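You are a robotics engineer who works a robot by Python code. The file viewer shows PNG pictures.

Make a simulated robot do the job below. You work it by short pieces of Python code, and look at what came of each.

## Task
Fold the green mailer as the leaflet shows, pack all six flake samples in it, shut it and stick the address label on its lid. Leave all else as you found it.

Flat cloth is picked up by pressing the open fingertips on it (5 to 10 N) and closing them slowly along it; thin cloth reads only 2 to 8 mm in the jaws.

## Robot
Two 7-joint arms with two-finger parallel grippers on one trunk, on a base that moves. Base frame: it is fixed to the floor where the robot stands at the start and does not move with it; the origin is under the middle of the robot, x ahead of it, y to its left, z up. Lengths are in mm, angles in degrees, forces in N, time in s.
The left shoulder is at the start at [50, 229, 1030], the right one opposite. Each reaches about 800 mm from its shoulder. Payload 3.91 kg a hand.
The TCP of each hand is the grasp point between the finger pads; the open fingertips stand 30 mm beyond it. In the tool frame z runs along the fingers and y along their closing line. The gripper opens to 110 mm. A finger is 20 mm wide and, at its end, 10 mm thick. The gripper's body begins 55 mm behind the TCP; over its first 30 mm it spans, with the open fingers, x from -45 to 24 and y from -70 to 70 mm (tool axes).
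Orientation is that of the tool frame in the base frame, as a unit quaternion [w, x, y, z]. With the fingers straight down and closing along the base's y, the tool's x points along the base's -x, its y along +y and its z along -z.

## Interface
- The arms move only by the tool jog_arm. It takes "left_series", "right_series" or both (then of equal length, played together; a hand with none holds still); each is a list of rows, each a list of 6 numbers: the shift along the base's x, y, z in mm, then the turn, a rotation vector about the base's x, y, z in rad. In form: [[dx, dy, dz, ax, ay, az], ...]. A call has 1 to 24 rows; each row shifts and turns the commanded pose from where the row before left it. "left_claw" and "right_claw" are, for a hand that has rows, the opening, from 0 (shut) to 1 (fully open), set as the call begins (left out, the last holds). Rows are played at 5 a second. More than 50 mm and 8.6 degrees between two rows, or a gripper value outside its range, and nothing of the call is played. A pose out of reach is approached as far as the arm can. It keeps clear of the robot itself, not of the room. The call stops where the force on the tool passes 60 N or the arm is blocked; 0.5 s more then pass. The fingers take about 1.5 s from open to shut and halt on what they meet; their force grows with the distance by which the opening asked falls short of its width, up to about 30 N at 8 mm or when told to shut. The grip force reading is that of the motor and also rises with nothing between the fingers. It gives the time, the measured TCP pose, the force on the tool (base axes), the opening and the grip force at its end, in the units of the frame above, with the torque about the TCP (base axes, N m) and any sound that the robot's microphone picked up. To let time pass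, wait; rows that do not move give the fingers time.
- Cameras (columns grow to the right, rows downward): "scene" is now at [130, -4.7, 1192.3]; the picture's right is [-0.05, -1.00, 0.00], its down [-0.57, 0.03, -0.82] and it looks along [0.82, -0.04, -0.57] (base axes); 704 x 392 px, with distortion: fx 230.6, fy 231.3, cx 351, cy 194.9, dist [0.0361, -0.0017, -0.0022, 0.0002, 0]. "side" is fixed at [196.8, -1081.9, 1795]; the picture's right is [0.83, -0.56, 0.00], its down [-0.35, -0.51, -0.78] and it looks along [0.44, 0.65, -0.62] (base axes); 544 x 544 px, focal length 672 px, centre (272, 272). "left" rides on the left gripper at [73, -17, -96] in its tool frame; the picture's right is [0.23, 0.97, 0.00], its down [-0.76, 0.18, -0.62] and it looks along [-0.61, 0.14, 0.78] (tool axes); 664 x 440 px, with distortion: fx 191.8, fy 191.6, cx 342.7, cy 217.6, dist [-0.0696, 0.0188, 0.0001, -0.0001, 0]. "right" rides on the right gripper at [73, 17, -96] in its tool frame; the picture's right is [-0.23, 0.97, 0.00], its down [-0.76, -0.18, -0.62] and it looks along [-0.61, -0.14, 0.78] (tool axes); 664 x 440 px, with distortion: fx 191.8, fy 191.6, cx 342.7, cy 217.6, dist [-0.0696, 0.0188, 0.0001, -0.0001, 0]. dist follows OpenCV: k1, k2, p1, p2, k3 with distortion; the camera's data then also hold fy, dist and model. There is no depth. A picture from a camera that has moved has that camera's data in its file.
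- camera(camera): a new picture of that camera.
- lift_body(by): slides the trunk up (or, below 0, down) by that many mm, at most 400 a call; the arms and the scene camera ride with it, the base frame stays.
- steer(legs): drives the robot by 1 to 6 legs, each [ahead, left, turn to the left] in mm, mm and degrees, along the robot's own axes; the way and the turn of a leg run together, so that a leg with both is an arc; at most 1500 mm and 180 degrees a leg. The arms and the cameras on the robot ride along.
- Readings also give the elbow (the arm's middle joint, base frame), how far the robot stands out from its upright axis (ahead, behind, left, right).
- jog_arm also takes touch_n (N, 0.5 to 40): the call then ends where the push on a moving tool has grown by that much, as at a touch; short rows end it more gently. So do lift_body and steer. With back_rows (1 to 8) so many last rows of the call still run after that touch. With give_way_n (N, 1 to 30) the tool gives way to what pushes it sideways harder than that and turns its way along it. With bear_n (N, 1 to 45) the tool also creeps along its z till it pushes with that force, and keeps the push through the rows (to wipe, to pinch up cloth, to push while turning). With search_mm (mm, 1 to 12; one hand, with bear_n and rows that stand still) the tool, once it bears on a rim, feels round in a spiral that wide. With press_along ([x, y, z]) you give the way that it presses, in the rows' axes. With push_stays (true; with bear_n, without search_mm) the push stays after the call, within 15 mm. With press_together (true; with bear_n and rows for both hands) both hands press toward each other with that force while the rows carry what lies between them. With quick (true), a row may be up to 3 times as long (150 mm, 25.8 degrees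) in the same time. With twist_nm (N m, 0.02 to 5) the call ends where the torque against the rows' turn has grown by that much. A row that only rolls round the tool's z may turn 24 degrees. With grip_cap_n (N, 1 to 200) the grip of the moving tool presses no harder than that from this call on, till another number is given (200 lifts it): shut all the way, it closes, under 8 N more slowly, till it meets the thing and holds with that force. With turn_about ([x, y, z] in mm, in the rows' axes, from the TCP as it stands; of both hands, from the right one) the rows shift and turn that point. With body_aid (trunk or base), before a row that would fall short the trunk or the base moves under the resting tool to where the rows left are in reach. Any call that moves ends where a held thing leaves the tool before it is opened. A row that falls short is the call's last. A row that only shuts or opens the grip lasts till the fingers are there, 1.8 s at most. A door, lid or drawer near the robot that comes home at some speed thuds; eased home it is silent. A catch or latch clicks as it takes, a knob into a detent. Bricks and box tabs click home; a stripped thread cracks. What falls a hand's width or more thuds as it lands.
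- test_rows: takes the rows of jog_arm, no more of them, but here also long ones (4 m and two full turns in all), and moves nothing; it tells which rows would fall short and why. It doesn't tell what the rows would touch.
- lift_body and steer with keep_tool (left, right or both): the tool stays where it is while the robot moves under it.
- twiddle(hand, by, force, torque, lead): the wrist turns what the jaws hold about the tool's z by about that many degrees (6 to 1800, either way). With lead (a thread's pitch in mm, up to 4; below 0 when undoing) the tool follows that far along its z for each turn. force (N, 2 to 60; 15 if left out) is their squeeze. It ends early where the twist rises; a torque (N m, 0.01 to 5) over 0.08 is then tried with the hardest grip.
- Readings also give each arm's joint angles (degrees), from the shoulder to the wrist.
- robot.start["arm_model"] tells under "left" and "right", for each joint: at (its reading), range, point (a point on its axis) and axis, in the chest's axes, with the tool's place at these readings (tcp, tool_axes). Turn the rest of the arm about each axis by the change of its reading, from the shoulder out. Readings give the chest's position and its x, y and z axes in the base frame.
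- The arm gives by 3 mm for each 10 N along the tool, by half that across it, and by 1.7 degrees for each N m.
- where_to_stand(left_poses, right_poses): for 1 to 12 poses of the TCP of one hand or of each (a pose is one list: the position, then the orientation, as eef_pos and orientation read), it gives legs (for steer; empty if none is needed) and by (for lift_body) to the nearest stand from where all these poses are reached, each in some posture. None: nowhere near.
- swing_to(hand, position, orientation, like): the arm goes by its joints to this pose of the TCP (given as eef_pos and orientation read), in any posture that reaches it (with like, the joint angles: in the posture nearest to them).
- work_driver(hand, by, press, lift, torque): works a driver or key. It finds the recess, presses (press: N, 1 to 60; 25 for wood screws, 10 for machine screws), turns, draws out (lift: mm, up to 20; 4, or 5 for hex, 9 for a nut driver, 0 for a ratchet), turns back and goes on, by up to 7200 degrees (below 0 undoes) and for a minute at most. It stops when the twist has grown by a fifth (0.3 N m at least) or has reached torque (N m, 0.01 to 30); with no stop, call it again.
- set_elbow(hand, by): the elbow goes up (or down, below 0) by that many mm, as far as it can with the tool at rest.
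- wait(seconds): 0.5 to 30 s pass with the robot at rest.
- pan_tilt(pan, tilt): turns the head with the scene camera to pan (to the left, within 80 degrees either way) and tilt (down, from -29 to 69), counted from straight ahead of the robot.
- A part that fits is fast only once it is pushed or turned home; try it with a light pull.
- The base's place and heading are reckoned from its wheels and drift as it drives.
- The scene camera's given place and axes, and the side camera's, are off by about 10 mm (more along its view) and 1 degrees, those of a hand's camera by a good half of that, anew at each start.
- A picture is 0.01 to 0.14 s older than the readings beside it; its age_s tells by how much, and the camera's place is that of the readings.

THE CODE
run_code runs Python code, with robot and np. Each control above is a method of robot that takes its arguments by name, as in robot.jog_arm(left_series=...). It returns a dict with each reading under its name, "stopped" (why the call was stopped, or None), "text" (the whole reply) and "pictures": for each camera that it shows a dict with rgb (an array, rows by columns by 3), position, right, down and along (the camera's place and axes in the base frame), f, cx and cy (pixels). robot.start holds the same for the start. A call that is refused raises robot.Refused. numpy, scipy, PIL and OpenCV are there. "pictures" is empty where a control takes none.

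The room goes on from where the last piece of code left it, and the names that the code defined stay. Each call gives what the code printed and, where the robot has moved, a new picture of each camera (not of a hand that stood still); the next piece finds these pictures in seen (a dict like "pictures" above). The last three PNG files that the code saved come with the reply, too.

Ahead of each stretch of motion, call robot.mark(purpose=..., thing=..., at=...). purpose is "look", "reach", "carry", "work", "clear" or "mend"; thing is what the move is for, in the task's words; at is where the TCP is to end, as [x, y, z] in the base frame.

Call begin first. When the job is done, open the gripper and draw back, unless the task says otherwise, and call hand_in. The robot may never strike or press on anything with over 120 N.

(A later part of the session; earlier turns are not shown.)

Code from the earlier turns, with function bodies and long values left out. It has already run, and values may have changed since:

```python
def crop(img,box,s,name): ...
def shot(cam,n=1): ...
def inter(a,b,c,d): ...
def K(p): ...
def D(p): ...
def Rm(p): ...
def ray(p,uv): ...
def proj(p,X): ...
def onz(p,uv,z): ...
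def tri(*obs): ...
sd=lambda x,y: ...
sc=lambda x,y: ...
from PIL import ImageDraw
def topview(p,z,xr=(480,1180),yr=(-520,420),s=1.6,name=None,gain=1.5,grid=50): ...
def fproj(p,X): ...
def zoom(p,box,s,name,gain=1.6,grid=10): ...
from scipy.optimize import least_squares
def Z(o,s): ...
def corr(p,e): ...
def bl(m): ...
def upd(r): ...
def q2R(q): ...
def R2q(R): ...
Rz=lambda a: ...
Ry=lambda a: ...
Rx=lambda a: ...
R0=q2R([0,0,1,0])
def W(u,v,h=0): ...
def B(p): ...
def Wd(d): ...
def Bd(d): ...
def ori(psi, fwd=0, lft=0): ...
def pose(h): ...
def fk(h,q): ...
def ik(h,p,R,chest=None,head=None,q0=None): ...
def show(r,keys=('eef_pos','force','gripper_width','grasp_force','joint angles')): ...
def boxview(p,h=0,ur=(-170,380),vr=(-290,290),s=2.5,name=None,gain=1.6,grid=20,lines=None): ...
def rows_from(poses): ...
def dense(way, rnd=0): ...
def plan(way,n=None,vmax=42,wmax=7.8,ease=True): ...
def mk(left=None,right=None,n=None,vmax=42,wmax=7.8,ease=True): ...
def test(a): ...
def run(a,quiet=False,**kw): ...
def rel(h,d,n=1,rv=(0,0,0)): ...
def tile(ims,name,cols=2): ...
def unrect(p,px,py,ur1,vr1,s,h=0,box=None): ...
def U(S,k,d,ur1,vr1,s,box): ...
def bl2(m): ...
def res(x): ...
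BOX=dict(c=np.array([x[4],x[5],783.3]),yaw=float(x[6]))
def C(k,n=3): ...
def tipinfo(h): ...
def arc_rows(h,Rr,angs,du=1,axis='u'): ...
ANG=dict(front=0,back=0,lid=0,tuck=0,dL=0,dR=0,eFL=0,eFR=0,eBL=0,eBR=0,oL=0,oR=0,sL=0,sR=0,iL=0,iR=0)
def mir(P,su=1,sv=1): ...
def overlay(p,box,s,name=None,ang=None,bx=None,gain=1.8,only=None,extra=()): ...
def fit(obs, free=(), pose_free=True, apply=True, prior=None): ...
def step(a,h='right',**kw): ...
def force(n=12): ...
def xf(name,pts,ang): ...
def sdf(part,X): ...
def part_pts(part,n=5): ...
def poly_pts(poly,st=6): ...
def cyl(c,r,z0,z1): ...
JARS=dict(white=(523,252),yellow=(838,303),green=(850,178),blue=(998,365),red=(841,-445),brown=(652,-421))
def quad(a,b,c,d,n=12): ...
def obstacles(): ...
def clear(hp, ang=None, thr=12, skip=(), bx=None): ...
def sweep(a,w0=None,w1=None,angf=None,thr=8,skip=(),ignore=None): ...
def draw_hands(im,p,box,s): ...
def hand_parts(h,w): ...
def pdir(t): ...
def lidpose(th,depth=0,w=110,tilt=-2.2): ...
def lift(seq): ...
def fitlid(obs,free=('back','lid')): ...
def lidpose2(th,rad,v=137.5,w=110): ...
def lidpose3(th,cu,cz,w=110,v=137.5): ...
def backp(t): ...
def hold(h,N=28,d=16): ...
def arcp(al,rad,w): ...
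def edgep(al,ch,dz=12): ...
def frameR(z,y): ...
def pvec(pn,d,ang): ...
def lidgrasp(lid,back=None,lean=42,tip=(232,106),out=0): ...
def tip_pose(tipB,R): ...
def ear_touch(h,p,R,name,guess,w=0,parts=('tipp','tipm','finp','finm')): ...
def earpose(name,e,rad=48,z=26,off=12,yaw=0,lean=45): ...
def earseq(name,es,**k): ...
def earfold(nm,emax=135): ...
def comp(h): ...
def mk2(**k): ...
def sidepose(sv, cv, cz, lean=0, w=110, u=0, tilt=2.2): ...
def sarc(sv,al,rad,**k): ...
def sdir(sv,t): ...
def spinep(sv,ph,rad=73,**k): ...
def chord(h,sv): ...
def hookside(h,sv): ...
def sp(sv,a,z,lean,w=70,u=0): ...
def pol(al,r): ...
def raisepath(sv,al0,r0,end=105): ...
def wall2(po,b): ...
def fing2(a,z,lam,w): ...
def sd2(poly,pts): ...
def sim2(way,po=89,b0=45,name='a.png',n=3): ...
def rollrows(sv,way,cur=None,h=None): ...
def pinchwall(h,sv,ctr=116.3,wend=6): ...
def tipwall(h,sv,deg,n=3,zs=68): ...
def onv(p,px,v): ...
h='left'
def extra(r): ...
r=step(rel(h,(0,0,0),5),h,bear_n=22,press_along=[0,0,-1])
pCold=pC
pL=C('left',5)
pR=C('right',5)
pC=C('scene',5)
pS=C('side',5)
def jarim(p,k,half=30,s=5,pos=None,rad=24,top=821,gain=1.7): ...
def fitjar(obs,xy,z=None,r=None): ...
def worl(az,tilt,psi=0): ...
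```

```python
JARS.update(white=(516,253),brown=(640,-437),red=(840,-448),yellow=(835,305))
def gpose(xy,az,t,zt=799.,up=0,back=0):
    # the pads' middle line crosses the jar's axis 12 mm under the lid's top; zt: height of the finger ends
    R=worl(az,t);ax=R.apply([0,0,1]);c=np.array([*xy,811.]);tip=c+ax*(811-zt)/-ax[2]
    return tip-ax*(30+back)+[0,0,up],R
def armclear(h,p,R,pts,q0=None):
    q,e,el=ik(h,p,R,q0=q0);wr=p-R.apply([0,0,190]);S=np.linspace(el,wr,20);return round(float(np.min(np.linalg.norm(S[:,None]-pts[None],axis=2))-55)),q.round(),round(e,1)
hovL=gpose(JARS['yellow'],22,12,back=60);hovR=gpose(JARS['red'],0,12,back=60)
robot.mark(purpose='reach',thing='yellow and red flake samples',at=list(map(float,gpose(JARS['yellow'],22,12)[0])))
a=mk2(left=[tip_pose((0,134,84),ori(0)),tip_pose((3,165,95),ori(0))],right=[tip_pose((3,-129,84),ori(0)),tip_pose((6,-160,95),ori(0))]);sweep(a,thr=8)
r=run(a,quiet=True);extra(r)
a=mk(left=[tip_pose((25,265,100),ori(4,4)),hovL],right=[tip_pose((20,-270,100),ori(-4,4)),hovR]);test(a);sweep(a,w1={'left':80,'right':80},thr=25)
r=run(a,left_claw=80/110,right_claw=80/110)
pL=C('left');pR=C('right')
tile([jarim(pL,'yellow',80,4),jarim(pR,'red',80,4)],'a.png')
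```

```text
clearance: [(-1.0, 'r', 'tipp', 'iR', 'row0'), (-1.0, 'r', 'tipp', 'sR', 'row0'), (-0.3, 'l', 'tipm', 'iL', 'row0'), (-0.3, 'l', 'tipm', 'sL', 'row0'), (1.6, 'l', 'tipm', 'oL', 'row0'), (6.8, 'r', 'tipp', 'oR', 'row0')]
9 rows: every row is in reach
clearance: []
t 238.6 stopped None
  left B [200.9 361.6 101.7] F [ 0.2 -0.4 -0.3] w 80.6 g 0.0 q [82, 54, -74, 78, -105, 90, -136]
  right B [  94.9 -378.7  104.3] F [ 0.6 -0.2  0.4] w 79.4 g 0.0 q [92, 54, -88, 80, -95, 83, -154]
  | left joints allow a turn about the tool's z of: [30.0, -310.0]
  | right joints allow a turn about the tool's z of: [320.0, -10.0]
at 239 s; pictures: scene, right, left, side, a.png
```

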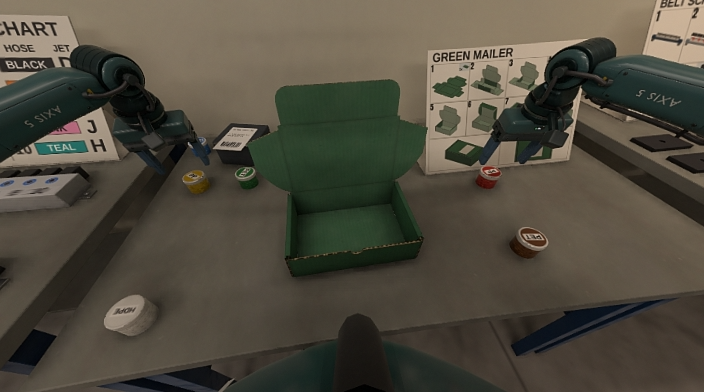

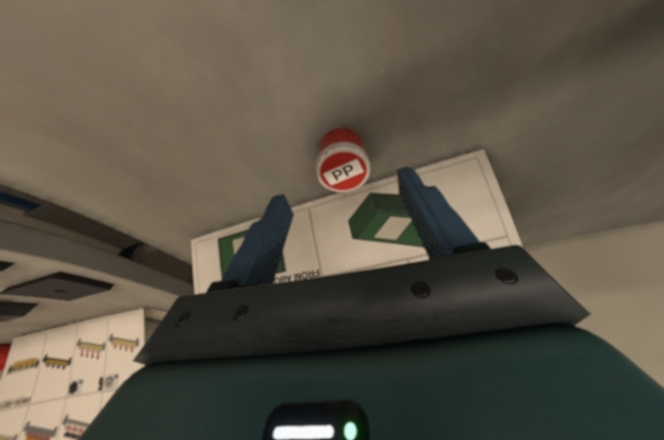

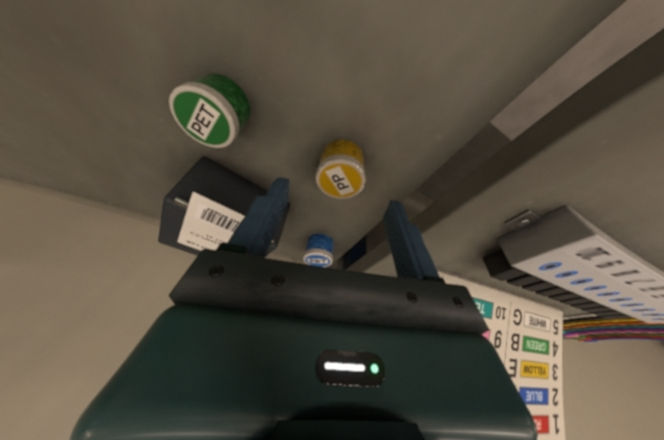

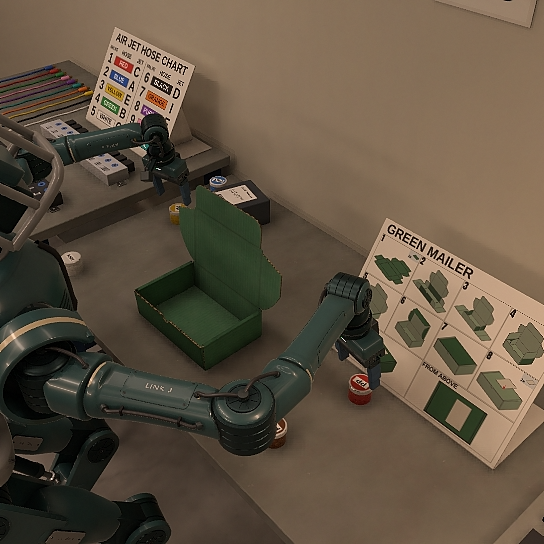

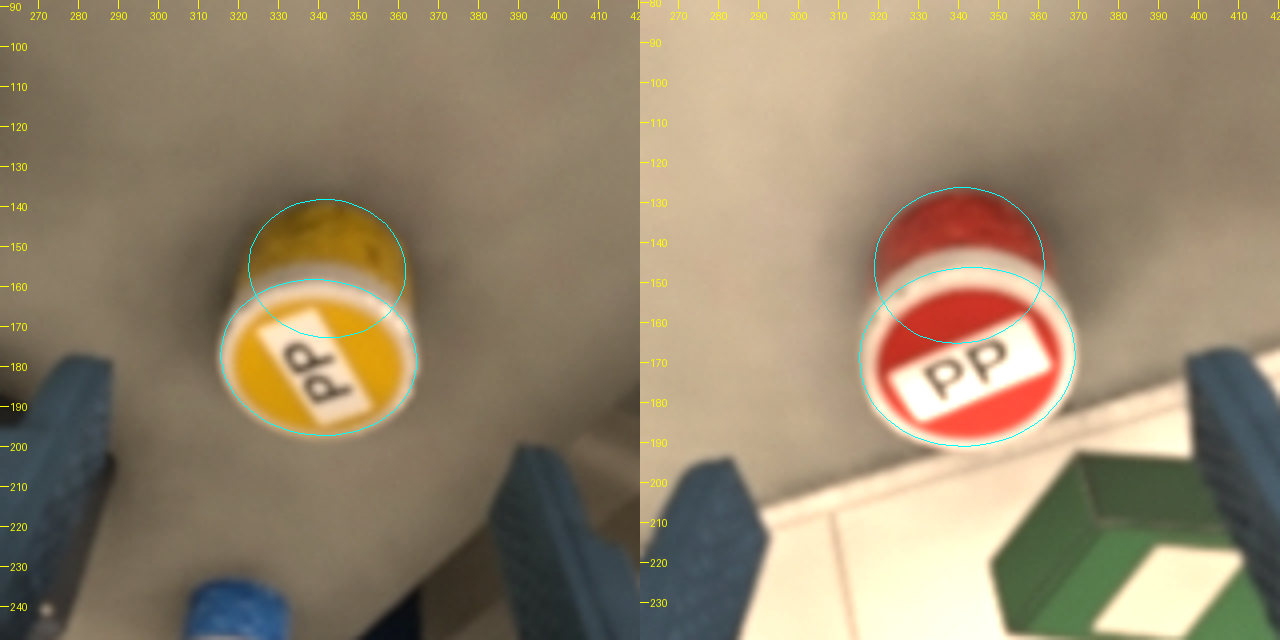

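```python
pC=C('scene',5);pS=C('side',3);pL=C('left',5);DISP=[pL,pC]
ANG.update(front=87,back=87)
overlay(pC,(235,65,445,290),4.4,'a.png',gain=2.1)
tile([jarim(pL,'green',60,5),jarim(pL,'blue',30,10),jarim(pC,'green',20,15)],'b.png',cols=3)
tile([zoom(pL,(150,145,300,270),6,None,1.8),zoom(pC,(200,112,285,175),10,None,1.8)],'c.png')
```

```text
at 239 s; pictures: a.png, b.png, c.png
```

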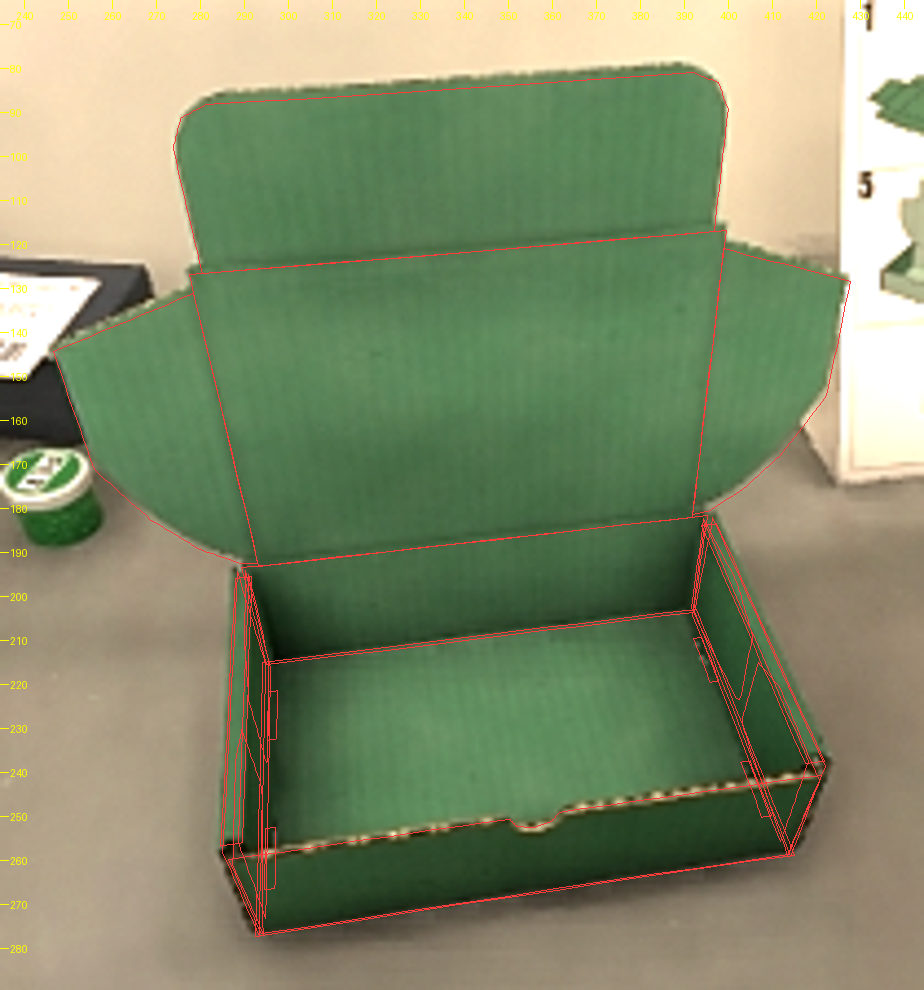

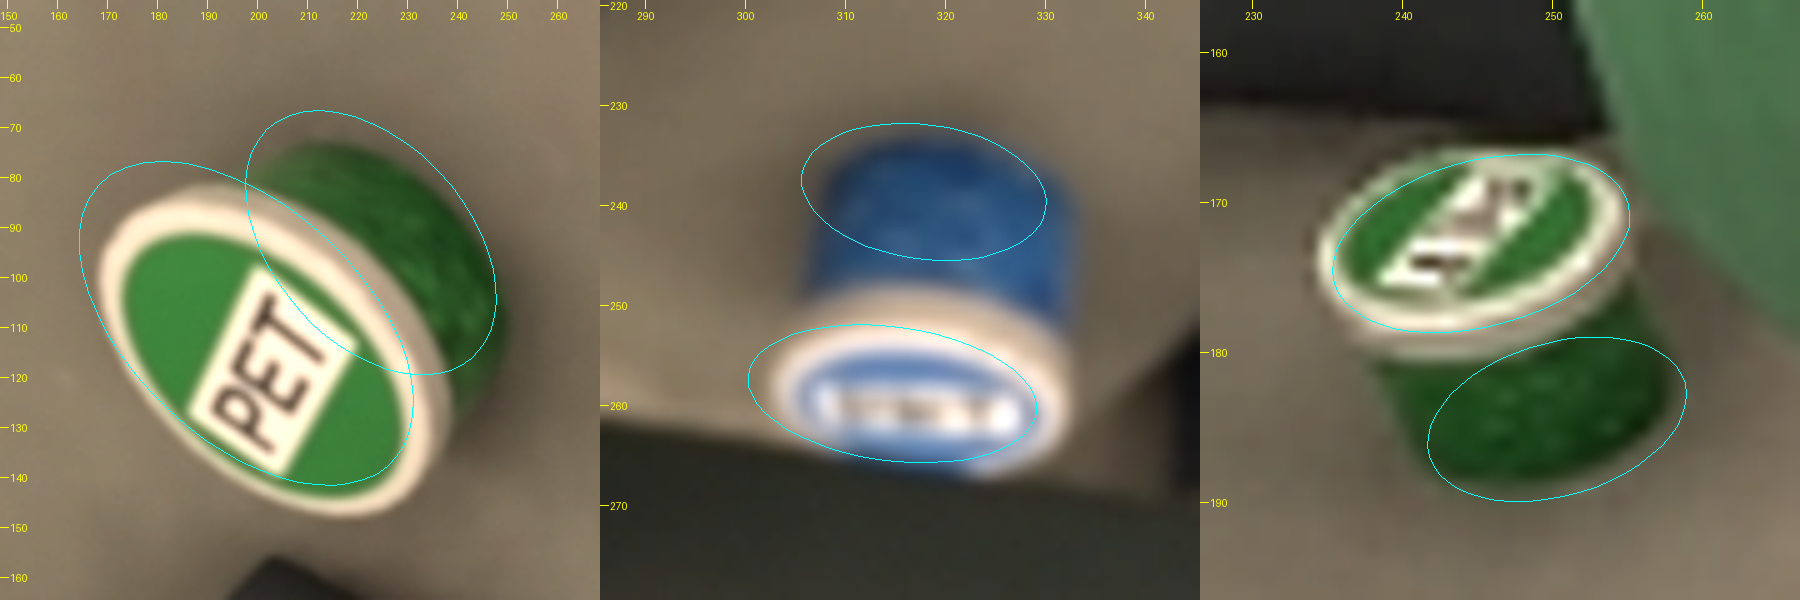

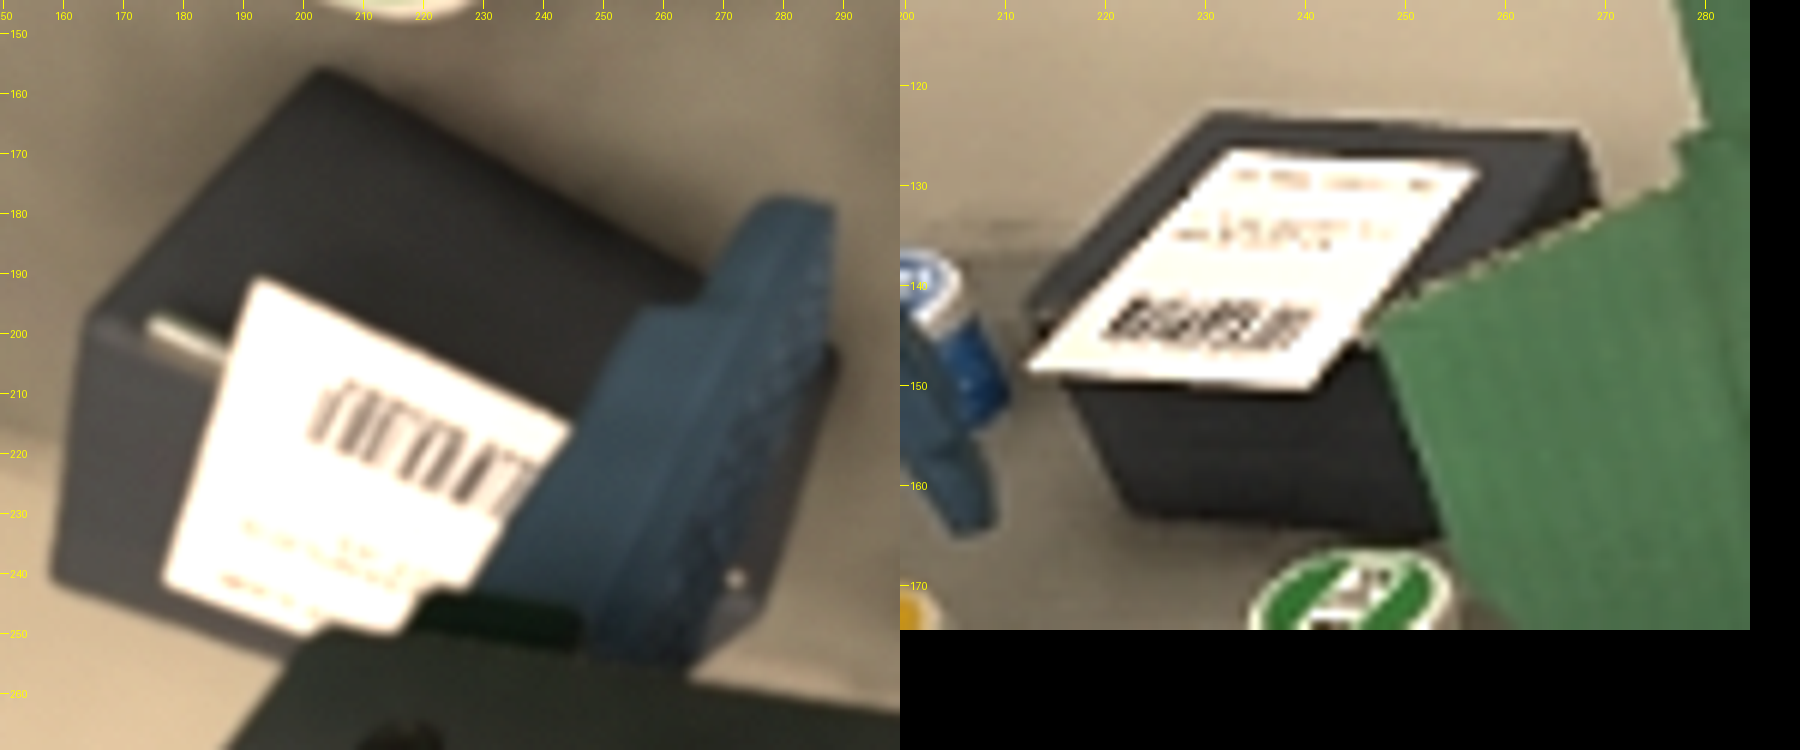

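```python
g=fitjar([(pL,[(168,99),(186,85),(215,103),(233,130),(218,148),(190,135)])],JARS['green'],z=821)
b=fitjar([(pL,[(302.5,258),(315,251.5),(332,260),(326,266.5)])],JARS['blue'],z=821,r=24.5)
print('blue foot',onz(pL,(319.5,233.5),780.5))
print('disp bottom',onz(pL,(203.5,156),780.5),onz(pL,(289.5,203),780.5),onz(pC,(222.5,163),780.5))
for nm,o in dict(labFR=[(pL,(192,190.5)),(pC,(240.5,150.5))],labBR=[(pL,(176.5,241)),(pC,(257.5,128.5))],dispBR=[(pL,(157.5,241)),(pC,(267,124.7))],dispFL=[(pL,(277,245)),(pC,(211.5,142))]).items():
    try: print(nm,tri(o))
    except Exception as e: print(e)
for z in(850,857,864): print(z,[onz(pC,q,z).round() for q in[(212,148.5),(240.5,150.5),(257.5,128.5),(232.5,126.3),(211.5,142),(230.5,122.7),(267,124.7)]])
```

```text
[851.2 181.3 821.   23.6] 2.0
[995.7 369.2 821.   24. ] 1.7
blue foot [981.1 358.8 780.5]
disp bottom [930.7 169.9 780.5] [942.2 286.7 780.5] [941.5 289.1 780.5]
setting an array element with a sequence. The requested array has an inhomogeneous shape after 3 dimensions. The detected shape was (1, 1, 2) + inhomogeneous part.
setting an array element with a sequence. The requested array has an inhomogeneous shape after 3 dimensions. The detected shape was (1, 1, 2) + inhomogeneous part.
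setting an array element with a sequence. The requested array has an inhomogeneous shape after 3 dimensions. The detected shape was (1, 1, 2) + inhomogeneous part.
setting an array element with a sequence. The requested array has an inhomogeneous shape after 3 dimensions. The detected shape was (1, 1, 2) + inhomogeneous part.
850 [array([912., 277., 850.]), array([902., 200., 850.]), array([1018.,  187.,  850.]), array([1032.,  265.,  850.]), array([944., 292., 850.]), array([1054.,  279.,  850.]), array([1041.,  164.,  850.])]
857 [array([901., 270., 857.]), array([892., 194., 857.]), array([1005.,  181.,  857.]), array([1018.,  258.,  857.]), array([933., 284., 857.]), array([1040.,  272.,  857.]), array([1028.,  159.,  857.])]
864 [array([891., 263., 864.]), array([881., 188., 864.]), array([993., 176., 864.]), array([1005.,  251.,  864.]), array([921., 276., 864.]), array([1027.,  264.,  864.]), array([1015.,  154.,  864.])]
at 239 s; pictures: none, as the robot has not moved
```

```python
JARS.update(green=(851,181),blue=(997,370),red=(841,-448));JALL=dict(JARS)
print('lab',tri((pL,(192,190.5)),(pC,(240.5,150.5))),tri((pL,(176.5,241)),(pC,(257.5,128.5))),tri((pL,(157.5,241)),(pC,(267,124.7))))
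PACK={}
def obstacles():
    o={'jar_'+k:cyl(v,24.5,781,822) for k,v in JARS.items()}
    o.update({'in_'+k:cyl(W(*v,0)[:2],24.5,784,825) for k,v in PACK.items()})
    o['disp']=np.concatenate([quad((931,170,z),(1041,160,z),(1053,278,z),(942,289,z)) for z in(790,820,853)]+[quad((900,198,854),(932,195,854),(940,275,854),(910,277,854))])
    o['leaf']=quad((876,-292,781),(910,-650,781),(1010,-640,1030),(975,-283,1030),20)
    return o
GL=gpose(JARS['yellow'],22,12);GR=gpose(JARS['red'],0,12)
a=mk(left=GL,right=GR,vmax=25);sweep(a,thr=12)
r=run(a,quiet=True)
r=run({**rel('left',(0,0,0),2),**rel('right',(0,0,0),2)},left_claw=0,right_claw=0,grip_cap_n=15)
```

```text
lab (array([894.4, 194.8, 856.4]), [0.9, 0.9]) (array([1006.7,  181.6,  857. ]), [0.6, 0.6]) (array([1028.9,  159.2,  856.2]), [0.3, 0.3])
clearance: []
t 242.2 stopped None
  left B [214.  364.3  46.5] F [ 0.2 -0.5 -0.5] w 47.7 g 13.0 q [77, 53, -74, 74, -107, 84, -138]
  right B [ 107.  -379.4   46.9] F [0.5 0.3 0.2] w 47.6 g 14.3 q [85, 52, -88, 76, -97, 77, -155]
  | left joints allow a turn about the tool's z of: [30.0, -330.0]
  | right joints allow a turn about the tool's z of: [330.0, -10.0]
at 242 s; pictures: scene, right, left, side
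```

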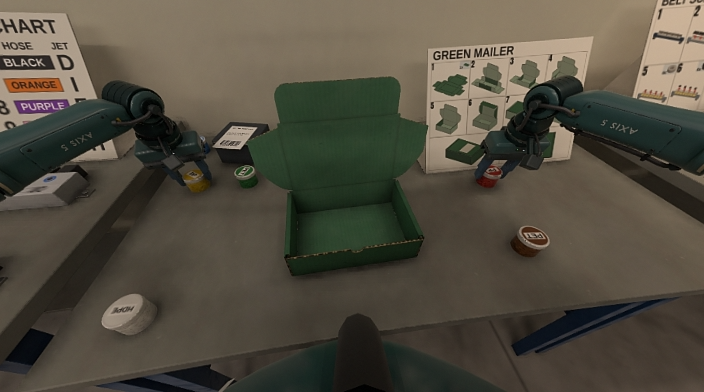

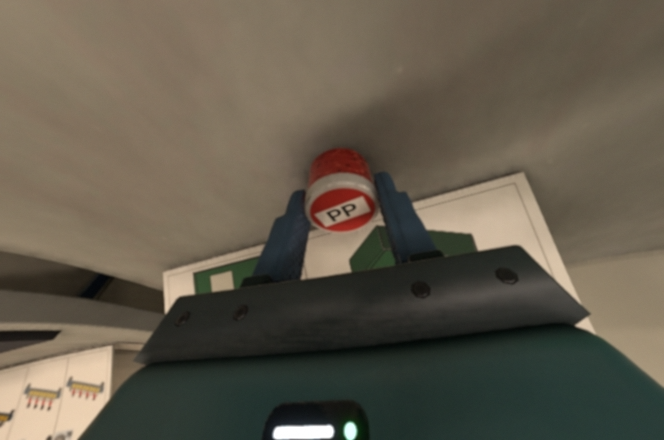

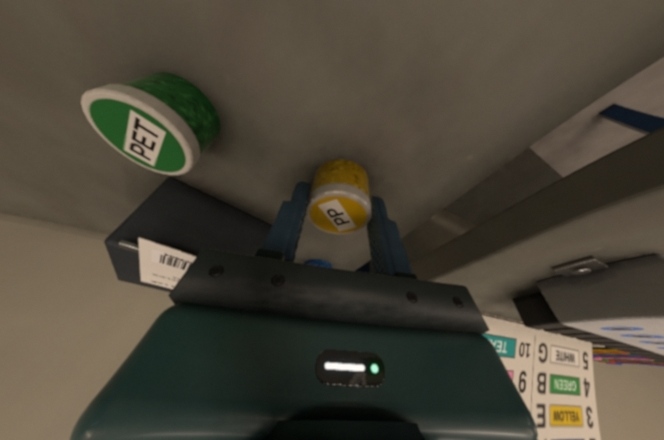

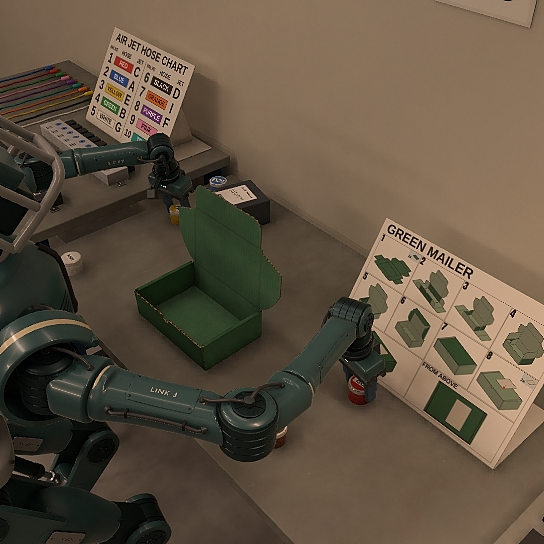

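```python
HELD={}
def took(h,k):
    p,R=pose(h);o=R.inv().apply(np.array([*JARS.pop(k),780.5])-p);print(k,'foot in tool',o.round(1));o[1]=0
    z=R.apply([0,0,1]);HELD[h]=(k,o,np.degrees(np.arccos(-z[2])))
def jp(h,u,v,z,az=0):
    k,o,t=HELD[h];R=worl(BOX['yaw']+az,t);return W(u,v,z)-R.apply(o),R
def up(h,d): p,R=pose(h);return p+np.array(d,float),R
def setdown(h,u,v,z0=7):
    r=step(rel(h,(0,0,-(z0+5)),3),h,touch_n=3);p,R=pose(h);f=B(p+R.apply(HELD[h][1]));print('  foot at',f);extra(r)
    if r['stopped'] and abs(f[2])<3: PACK[HELD[h][0]]=tuple(f[:2]);return True
    return False
took('left','yellow');took('right','red')
robot.mark(purpose='carry',thing='yellow flake sample',at=list(map(float,jp('left',37,65,0)[0])))
a=mk(left=[up('left',(-8,0,40)),jp('left',70,300,80,6),jp('left',15,200,88),jp('left',28,85,88),jp('left',37,65,55),jp('left',37,65,7)],right=[up('right',(-10,0,45)),jp('right',40,-320,80,-4),jp('right',15,-225,88)]);test(a);sweep(a,thr=15)
```

```text
yellow foot in tool [ 7.9  0.3 48.7]
red foot in tool [ 6.3 -0.8 49.5]
14 rows: every row is in reach
clearance: [(8.4, 'l', 'finp', 'iL', 'row13'), (8.4, 'l', 'finp', 'sL', 'row13'), (12.2, 'l', 'finp', 'eBL', 'row13'), (14.4, 'l', 'tipp', 'iL', 'row12'), (14.4, 'l', 'tipp', 'sL', 'row12')]
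at 242 s; pictures: scene, side
```

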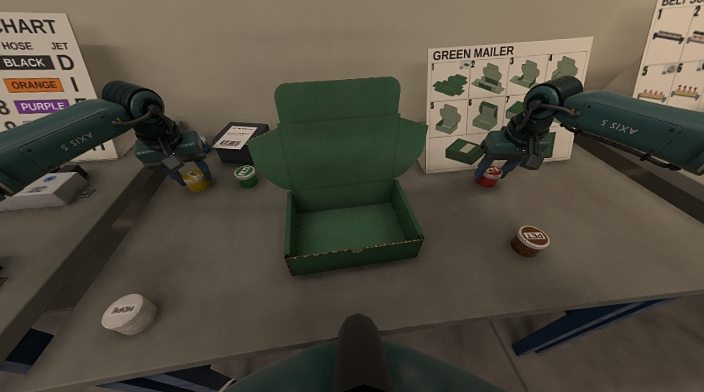

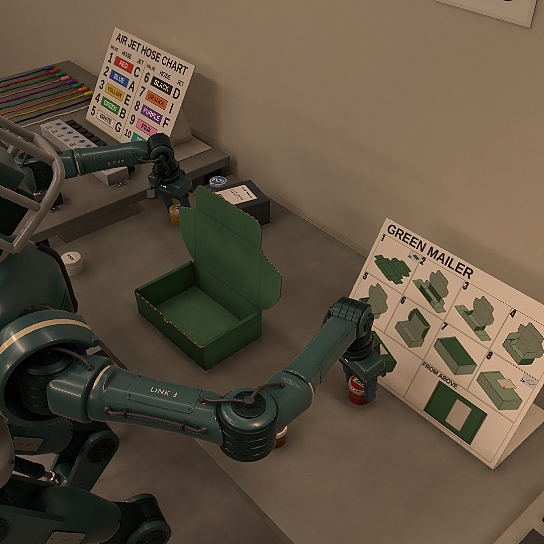

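```python
r=run(a);extra(r)
ok=setdown('left',37,65)
```

```text
t 245.6 stopped None
  left B [33.8 63.7 56.7] F [-0.7  1.  -1. ] w 47.7 g 14.0 q [82, 28, -86, 108, -108, 92, -92]
  right B [   9.2 -224.7  134.6] F [ 0.1  0.4 -0.6] w 47.6 g 14.6 q [91, 54, -82, 113, -95, 90, -130]
  | left joints allow a turn about the tool's z of: [80.0, -270.0]
  | right joints allow a turn about the tool's z of: [300.0, -40.0]
t 246.9 stopped in row 3 (left hand): the force on the tool changed by as much as was asked; the commanded pose now lies on the row's line, as far along as the tool got tip [array([40.9, 39.2, 18.9]), array([40.8, 86.9, 19.1])] F [0.1 0.1 1.1] T [-0.01, 0.01, 0.0]
  foot at [37.1 63.1 -1. ]
at 247 s; pictures: scene, right, left, side
```

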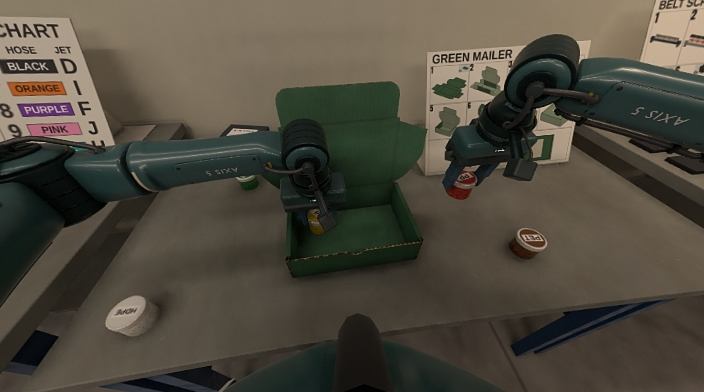

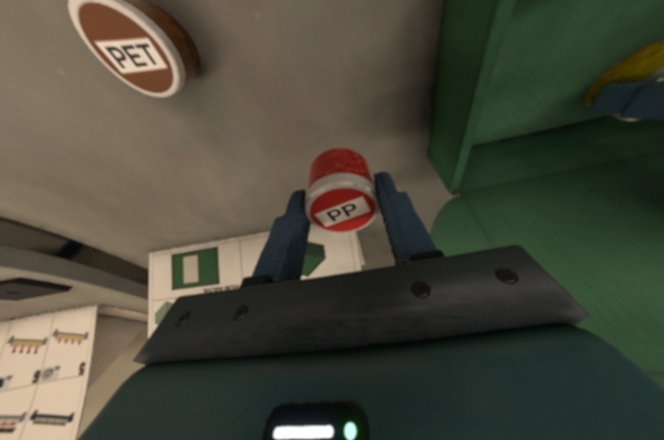

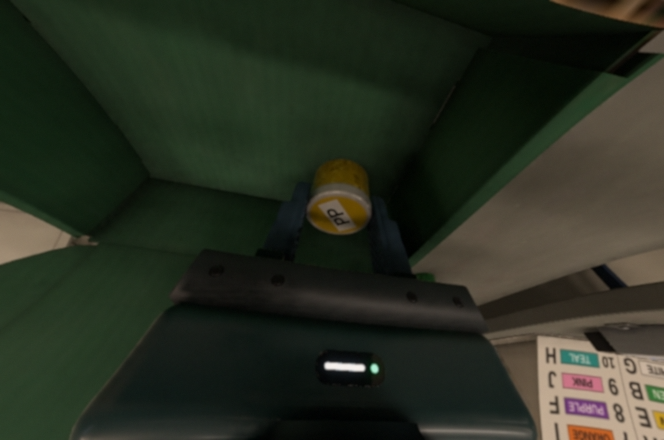

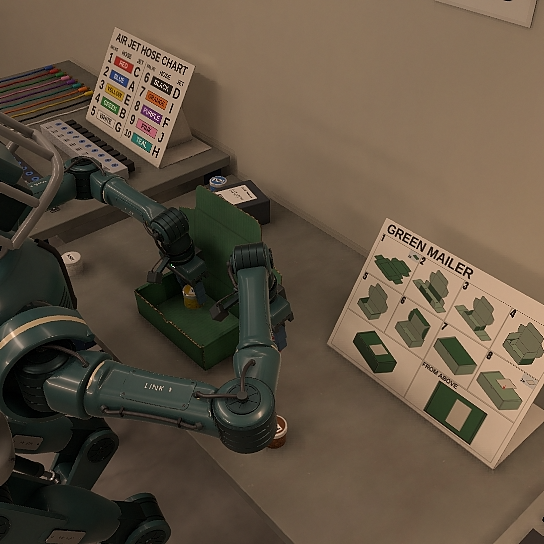

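```python
def letgo(h,w=55,dz=72):
    k=HELD.pop(h)[0];robot.mark(purpose='clear',thing=k+' flake sample',at=list(map(float,pose(h)[0]+[0,0,dz])))
    rows=[[0]*6,[0,0,3,0,0,0],[0,0,(dz-3)*.25,0,0,0],[0,0,(dz-3)*.35,0,0,0],[0,0,(dz-3)*.4,0,0,0]]
    r=run({h+'_series':rows},quiet=True,**{h+'_claw':w/110});print(r['stopped'],r[h+'_gripper_width']);extra(r)
letgo('left')
AZB,TB=13,47
GB=gpose(JARS['blue'],AZB,TB,zt=802);hovB=gpose(JARS['blue'],AZB,TB,zt=802,back=45,up=18)
print(clear({'left':(*GB,70)},thr=25),ik('left',*GB))
a=mk(left=[tip_pose((20,200,100),ori(2,14)),tip_pose((90,335,110),ori(6,25)),tip_pose((250,400,100),ori(5,38)),hovB],right=[jp('right',18,-150,88),jp('right',28,-85,88),jp('right',37,-67,55),jp('right',37,-67,7)]);test(a);sweep(a,w1={'left':72},thr=20)
```

```text
None 55.0
[(3.6, 'l', 'body', 'disp'), (10.6, 'l', 'tipm', 'jar_blue'), (10.7, 'l', 'tipp', 'jar_blue'), (11.6, 'l', 'finm', 'jar_blue'), (11.6, 'l', 'finp', 'jar_blue'), (17.3, 'l', 'finm', 'disp')] (array([  78.1,   39.6,  -85.3,   40.6, -110.7,   36.2, -156.8]), np.float64(0.00969338215229247), array([553.2, 319.1, 999.4]))
16 rows: every row is in reach
clearance: [(6.4, 'r', 'finm', 'iR', 'row14'), (6.4, 'r', 'finm', 'sR', 'row14'), (12.4, 'r', 'tipm', 'iR', 'row13'), (12.4, 'r', 'tipm', 'sR', 'row13'), (13.1, 'r', 'finm', 'eBR', 'row15'), (14.1, 'r', 'finm', 'oR', 'row16'), (18.8, 'r', 'tipm', 'eBR', 'row14'), (19.7, 'r', 'tipm', 'oR', 'row16')]
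at 249 s; pictures: scene, left, side
```

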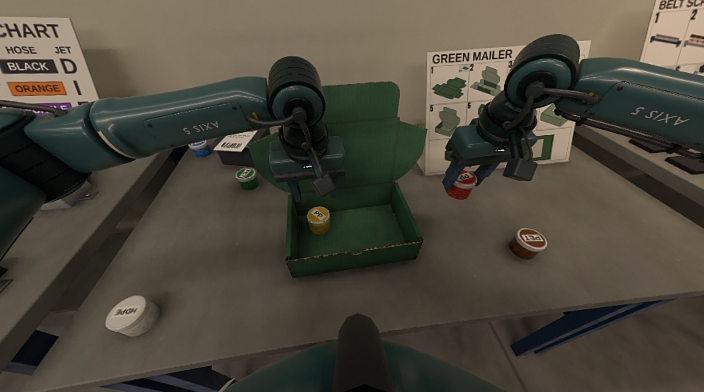

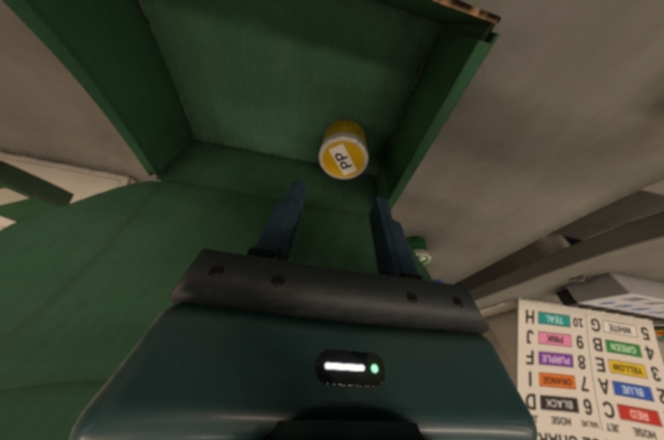

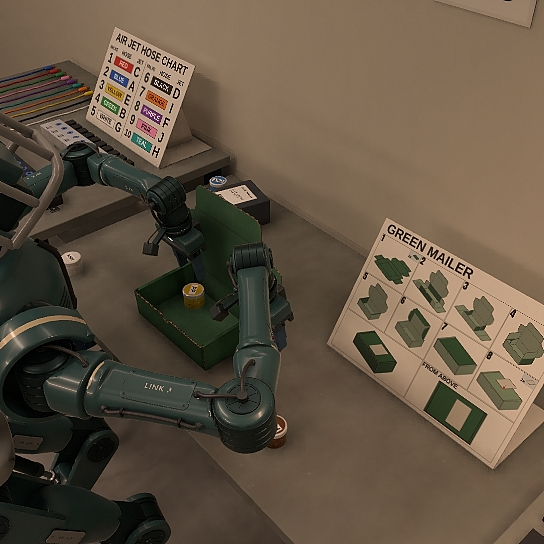

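```python
for az in(2,5,8):
    for t in(43,46,50):
        G=gpose(JARS['blue'],az,t,zt=802);cl=[c for c in clear({'left':(*G,70)},thr=40) if c[3]!='jar_blue'][:3]
        a=mk(left=[tip_pose((20,200,100),ori(2,14)),tip_pose((90,335,110),ori(3,25)),tip_pose((250,405,100),ori(0,38)),gpose(JARS['blue'],az,t,zt=802,back=45,up=18),G])
        rr=robot.test_rows(**a);print(az,t,cl,rr['text'][:150])
```

```text
2 43 [(16.2, 'l', 'body', 'disp'), (28.2, 'l', 'finm', 'disp'), (31.1, 'l', 'finm', 'table')] left hand would fall short: row 15, 16, 17 (row 15: joint 7 at its end (1 is at the shoulder); short by 10.0 mm and 0.0 degrees; another posture of th
2 46 [(16.1, 'l', 'body', 'disp'), (28.0, 'l', 'finm', 'disp'), (29.8, 'l', 'finm', 'table')] left hand would fall short: row 16, 17 (row 16: joint 7 at its end (1 is at the shoulder); short by 29.0 mm and 0.0 degrees; another posture of the ar
2 50 [(16.0, 'l', 'body', 'disp'), (28.0, 'l', 'finm', 'disp'), (28.0, 'l', 'finm', 'table')] left hand would fall short: row 16, 17 (row 16: joint 7 at its end (1 is at the shoulder); short by 14.0 mm and 0.0 degrees; another posture of the ar
5 43 [(12.9, 'l', 'body', 'disp'), (25.5, 'l', 'finm', 'disp'), (31.1, 'l', 'finm', 'table')] left hand would fall short: row 16, 17 (row 16: joint 7 at its end (1 is at the shoulder); short by 14.0 mm and 0.0 degrees; another posture of the ar
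5 46 [(12.9, 'l', 'body', 'disp'), (25.0, 'l', 'finm', 'disp'), (29.8, 'l', 'finm', 'table')] left hand would fall short: row 17 (row 17: joint 7 at its end (1 is at the shoulder); short by 11.0 mm and 0.0 degrees; another posture of the arm re
5 50 [(12.9, 'l', 'body', 'disp'), (24.9, 'l', 'finm', 'disp'), (28.0, 'l', 'finm', 'table')] every row is in reach
8 43 [(9.6, 'l', 'body', 'disp'), (23.1, 'l', 'finm', 'disp'), (31.1, 'l', 'finm', 'table')] every row is in reach
8 46 [(9.6, 'l', 'body', 'disp'), (22.0, 'l', 'finm', 'disp'), (29.8, 'l', 'finm', 'table')] every row is in reach
8 50 [(9.6, 'l', 'body', 'disp'), (21.6, 'l', 'finm', 'disp'), (28.0, 'l', 'finm', 'table')] every row is in reach
at 249 s; pictures: scene, side
```

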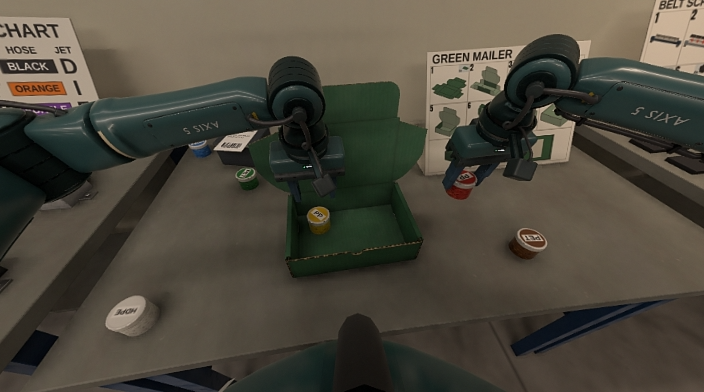

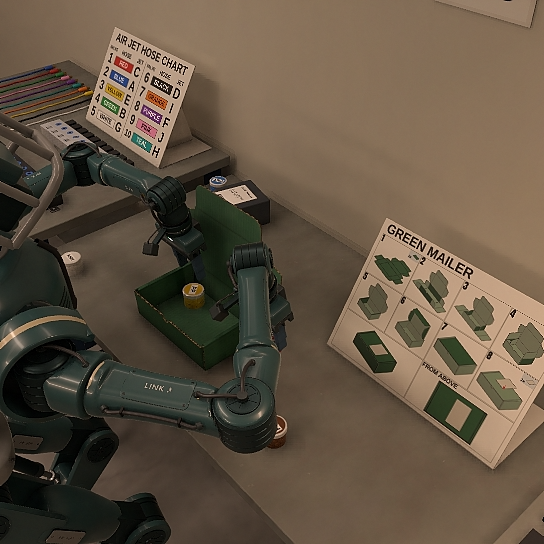

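```python
AZB,TB=8,44
GB=gpose(JARS['blue'],AZB,TB,zt=802);hovB=gpose(JARS['blue'],AZB,TB,zt=802,back=45,up=18)
o=GB[1].inv().apply(np.array([*JARS['blue'],780.5])-GB[0]);Rb=worl(BOX['yaw'],TB)
for u in(37,45):
    for z in(0,20,40): print(u,z,clear({'left':(W(u,-1,z)-Rb.apply(o),Rb,55)},thr=14))
print(ik('left',W(37,-1,0)-Rb.apply(o),Rb))
a=mk(left=[tip_pose((20,200,100),ori(2,14)),tip_pose((90,335,110),ori(3,25)),tip_pose((250,405,100),ori(0,38)),hovB],right=[jp('right',18,-150,88),jp('right',28,-85,88),jp('right',37,-65.5,55),jp('right',37,-65.5,7)]);test(a);sweep(a,w1={'left':68},thr=20)
robot.mark(purpose='carry',thing='red flake sample',at=list(map(float,jp('right',37,-65.5,0)[0])))
r=run(a,left_claw=68/110);extra(r)
if not r['stopped']: ok=setdown('right',37,-65.5)
pL=C('left');jarim(pL,'blue',70,6).save('a.png')
```

```text
37 0 [(-0.8, 'l', 'finp', 'in_yellow'), (2.4, 'l', 'tipp', 'in_yellow'), (9.6, 'l', 'cam', 'front')]
37 20 [(2.4, 'l', 'tipp', 'in_yellow'), (9.6, 'l', 'finp', 'in_yellow'), (12.2, 'l', 'cam', 'front')]
37 40 [(13.3, 'l', 'tipp', 'in_yellow')]
45 0 [(-3.1, 'l', 'finp', 'in_yellow'), (1.6, 'l', 'cam', 'front'), (2.4, 'l', 'tipp', 'in_yellow'), (11.4, 'l', 'stalk', 'front')]
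45 20 [(2.4, 'l', 'tipp', 'in_yellow'), (5.4, 'l', 'cam', 'front'), (9.6, 'l', 'finp', 'in_yellow')]
45 40 []
(array([  82.4,   13.5,  -99.8,  114.1, -142.8,   98.4,  -70.1]), np.float64(0.002323574180756583), array([ 610.3,  190. , 1005.9]))
16 rows: every row is in reach
clearance: [(7.9, 'r', 'finm', 'iR', 'row14'), (7.9, 'r', 'finm', 'sR', 'row14'), (13.9, 'r', 'tipm', 'iR', 'row13'), (13.9, 'r', 'tipm', 'sR', 'row13'), (14.6, 'r', 'finm', 'eBR', 'row15'), (15.6, 'r', 'finm', 'oR', 'row16')]
t 252.2 stopped None
  left B [344.  407.8  87.3] F [ 0.4 -0.3 -0.3] w 68.1 g 0.0 q [80, 48, -77, 55, -111, 48, -162]
  right B [ 33.1 -66.4  55.9] F [ 0.3 -0.1  0. ] w 47.6 g 14.9 q [86, 27, -88, 104, -105, 86, -110]
  | left joints allow a turn about the tool's z of: [10.0, -360.0]
  | right joints allow a turn about the tool's z of: [300.0, -60.0]
t 253.5 stopped in row 3 (right hand): the force on the tool changed by as much as was asked; the commanded pose now lies on the row's line, as far along as the tool got tip [array([ 40.1, -88.6,  19.7]), array([ 39.9, -41. ,  19.5])] F [ 0.4  0.1 -0.3] T [0.01, 0.02, -0.02]
  foot at [ 38.1 -64.9  -0.8]
at 253 s; pictures: scene, right, left, side, a.png
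```

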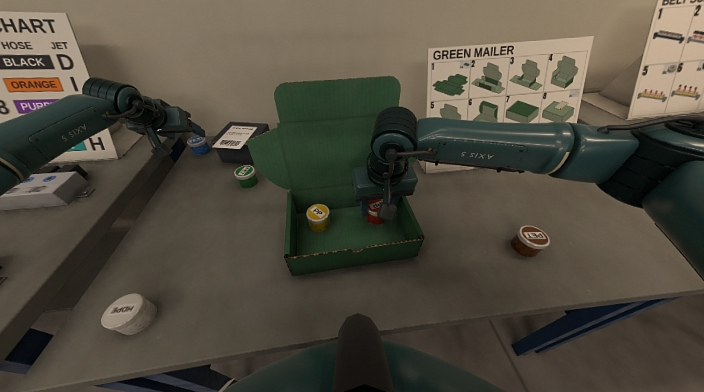

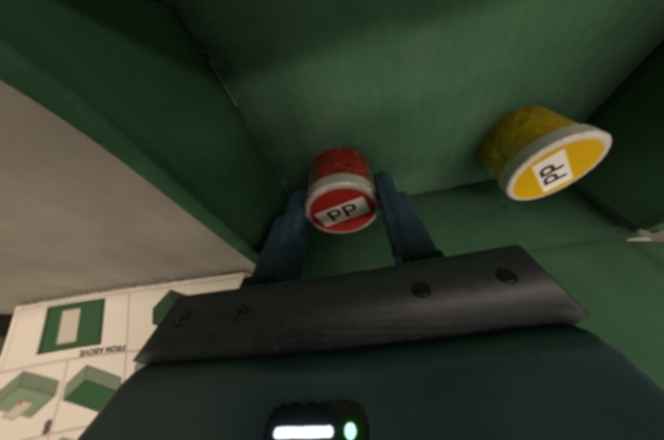

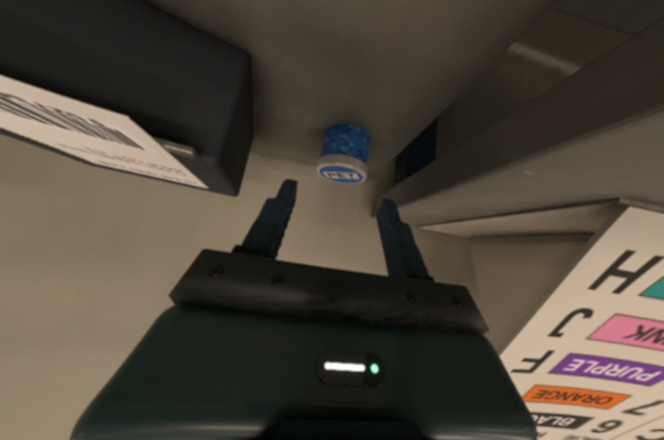

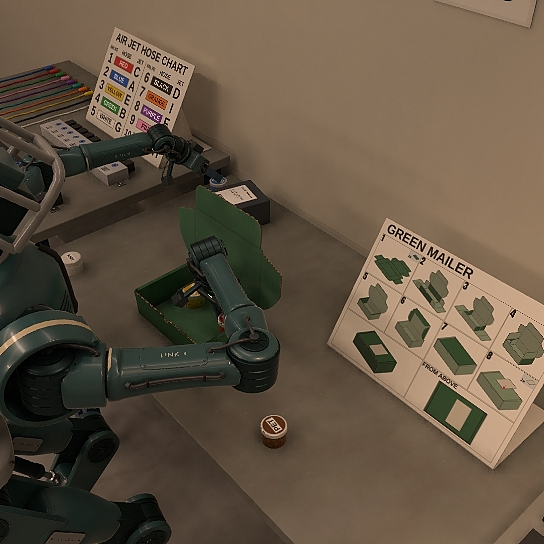

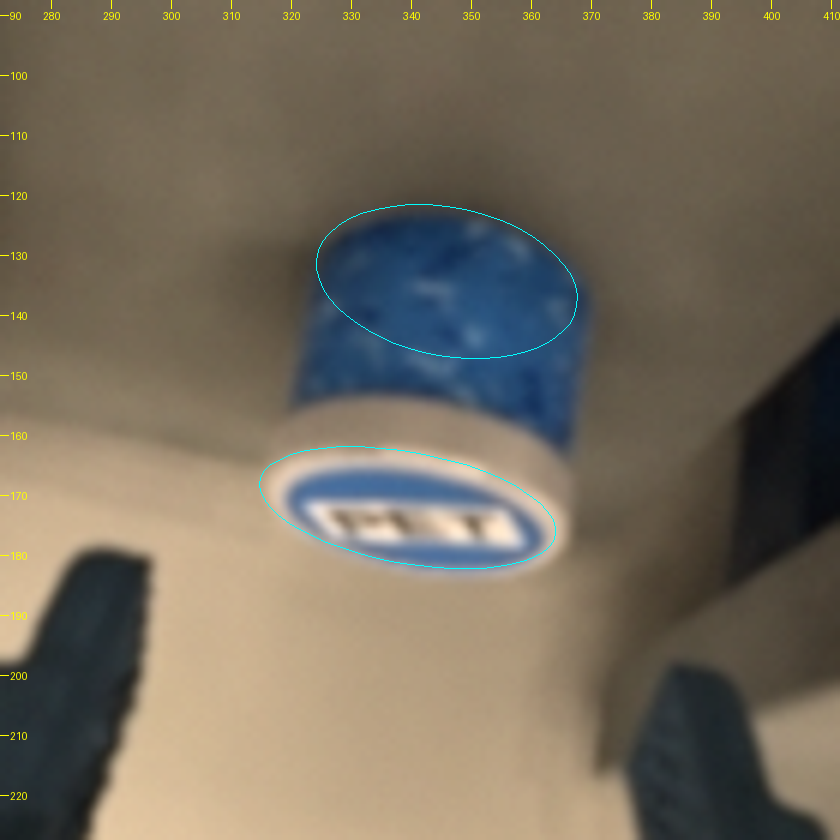

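```python
letgo('right',54)
JARS['blue']=(998,371.3)
def gpose2(xy,az,t,zc=816,over=11):
    R=worl(az,t);ax=R.apply([0,0,1]);return np.array([*xy,zc])+ax*(over-30),R
GB=gpose2(JARS['blue'],AZB,TB);o=GB[1].inv().apply(np.array([*JARS['blue'],780.5])-GB[0])
print(clear({'left':(*GB,68)},thr=14))
for u in(30,34,38):
    for z in(0,10,20): print(u,z,clear({'left':(W(u,-1,z)-Rb.apply(o),Rb,53)},thr=12))
GRb=gpose(JARS['brown'],5,0);hovR=gpose(JARS['brown'],5,0,back=55)
a=mk(left=[gpose(JARS['blue'],AZB,TB,zt=808,back=14,up=8),GB],right=[tip_pose((15,-150,102),ori(0,8)),tip_pose((-50,-290,100),ori(0,2)),hovR]);test(a);sweep(a,w1={'right':80},thr=12)
```

```text
None 53.6
[(9.5, 'l', 'tipp', 'jar_blue'), (9.9, 'l', 'tipm', 'jar_blue'), (10.7, 'l', 'body', 'disp'), (11.2, 'l', 'finm', 'jar_blue'), (11.5, 'l', 'finp', 'jar_blue')]
30 0 [(3.0, 'l', 'tipm', 'in_red'), (3.8, 'l', 'finp', 'in_yellow'), (3.9, 'l', 'tipp', 'in_yellow'), (4.6, 'l', 'finm', 'in_red')]
30 10 [(2.9, 'l', 'tipm', 'in_red'), (3.4, 'l', 'tipp', 'in_yellow'), (10.1, 'l', 'finm', 'in_red'), (10.3, 'l', 'finp', 'in_yellow')]
30 20 [(3.9, 'l', 'tipp', 'in_yellow'), (4.6, 'l', 'tipm', 'in_red')]
34 0 [(2.5, 'l', 'finp', 'in_yellow'), (2.9, 'l', 'tipm', 'in_red'), (3.4, 'l', 'tipp', 'in_yellow'), (4.2, 'l', 'finm', 'in_red')]
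34 10 [(2.9, 'l', 'tipm', 'in_red'), (3.4, 'l', 'tipp', 'in_yellow'), (7.7, 'l', 'finp', 'in_yellow'), (7.8, 'l', 'finm', 'in_red')]
34 20 [(3.8, 'l', 'tipm', 'in_red'), (4.3, 'l', 'tipp', 'in_yellow')]
38 0 [(2.4, 'l', 'finm', 'in_red'), (2.5, 'l', 'finp', 'in_yellow'), (2.9, 'l', 'tipm', 'in_red'), (3.4, 'l', 'tipp', 'in_yellow'), (10.3, 'l', 'cam', 'front')]
38 10 [(2.9, 'l', 'tipm', 'in_red'), (3.4, 'l', 'tipp', 'in_yellow'), (6.1, 'l', 'finp', 'in_yellow'), (6.9, 'l', 'finm', 'in_red'), (11.5, 'l', 'cam', 'front')]
38 20 [(2.9, 'l', 'tipm', 'in_red'), (3.6, 'l', 'tipp', 'in_yellow')]
9 rows: every row is in reach
clearance: [(9.6, 'l', 'tipp', 'jar_blue', 'row6'), (9.9, 'l', 'tipm', 'jar_blue', 'row7'), (10.7, 'l', 'body', 'disp', 'row9'), (11.2, 'l', 'finm', 'jar_blue', 'row9'), (11.6, 'l', 'finp', 'jar_blue', 'row9')]
at 255 s; pictures: scene, right, side
```

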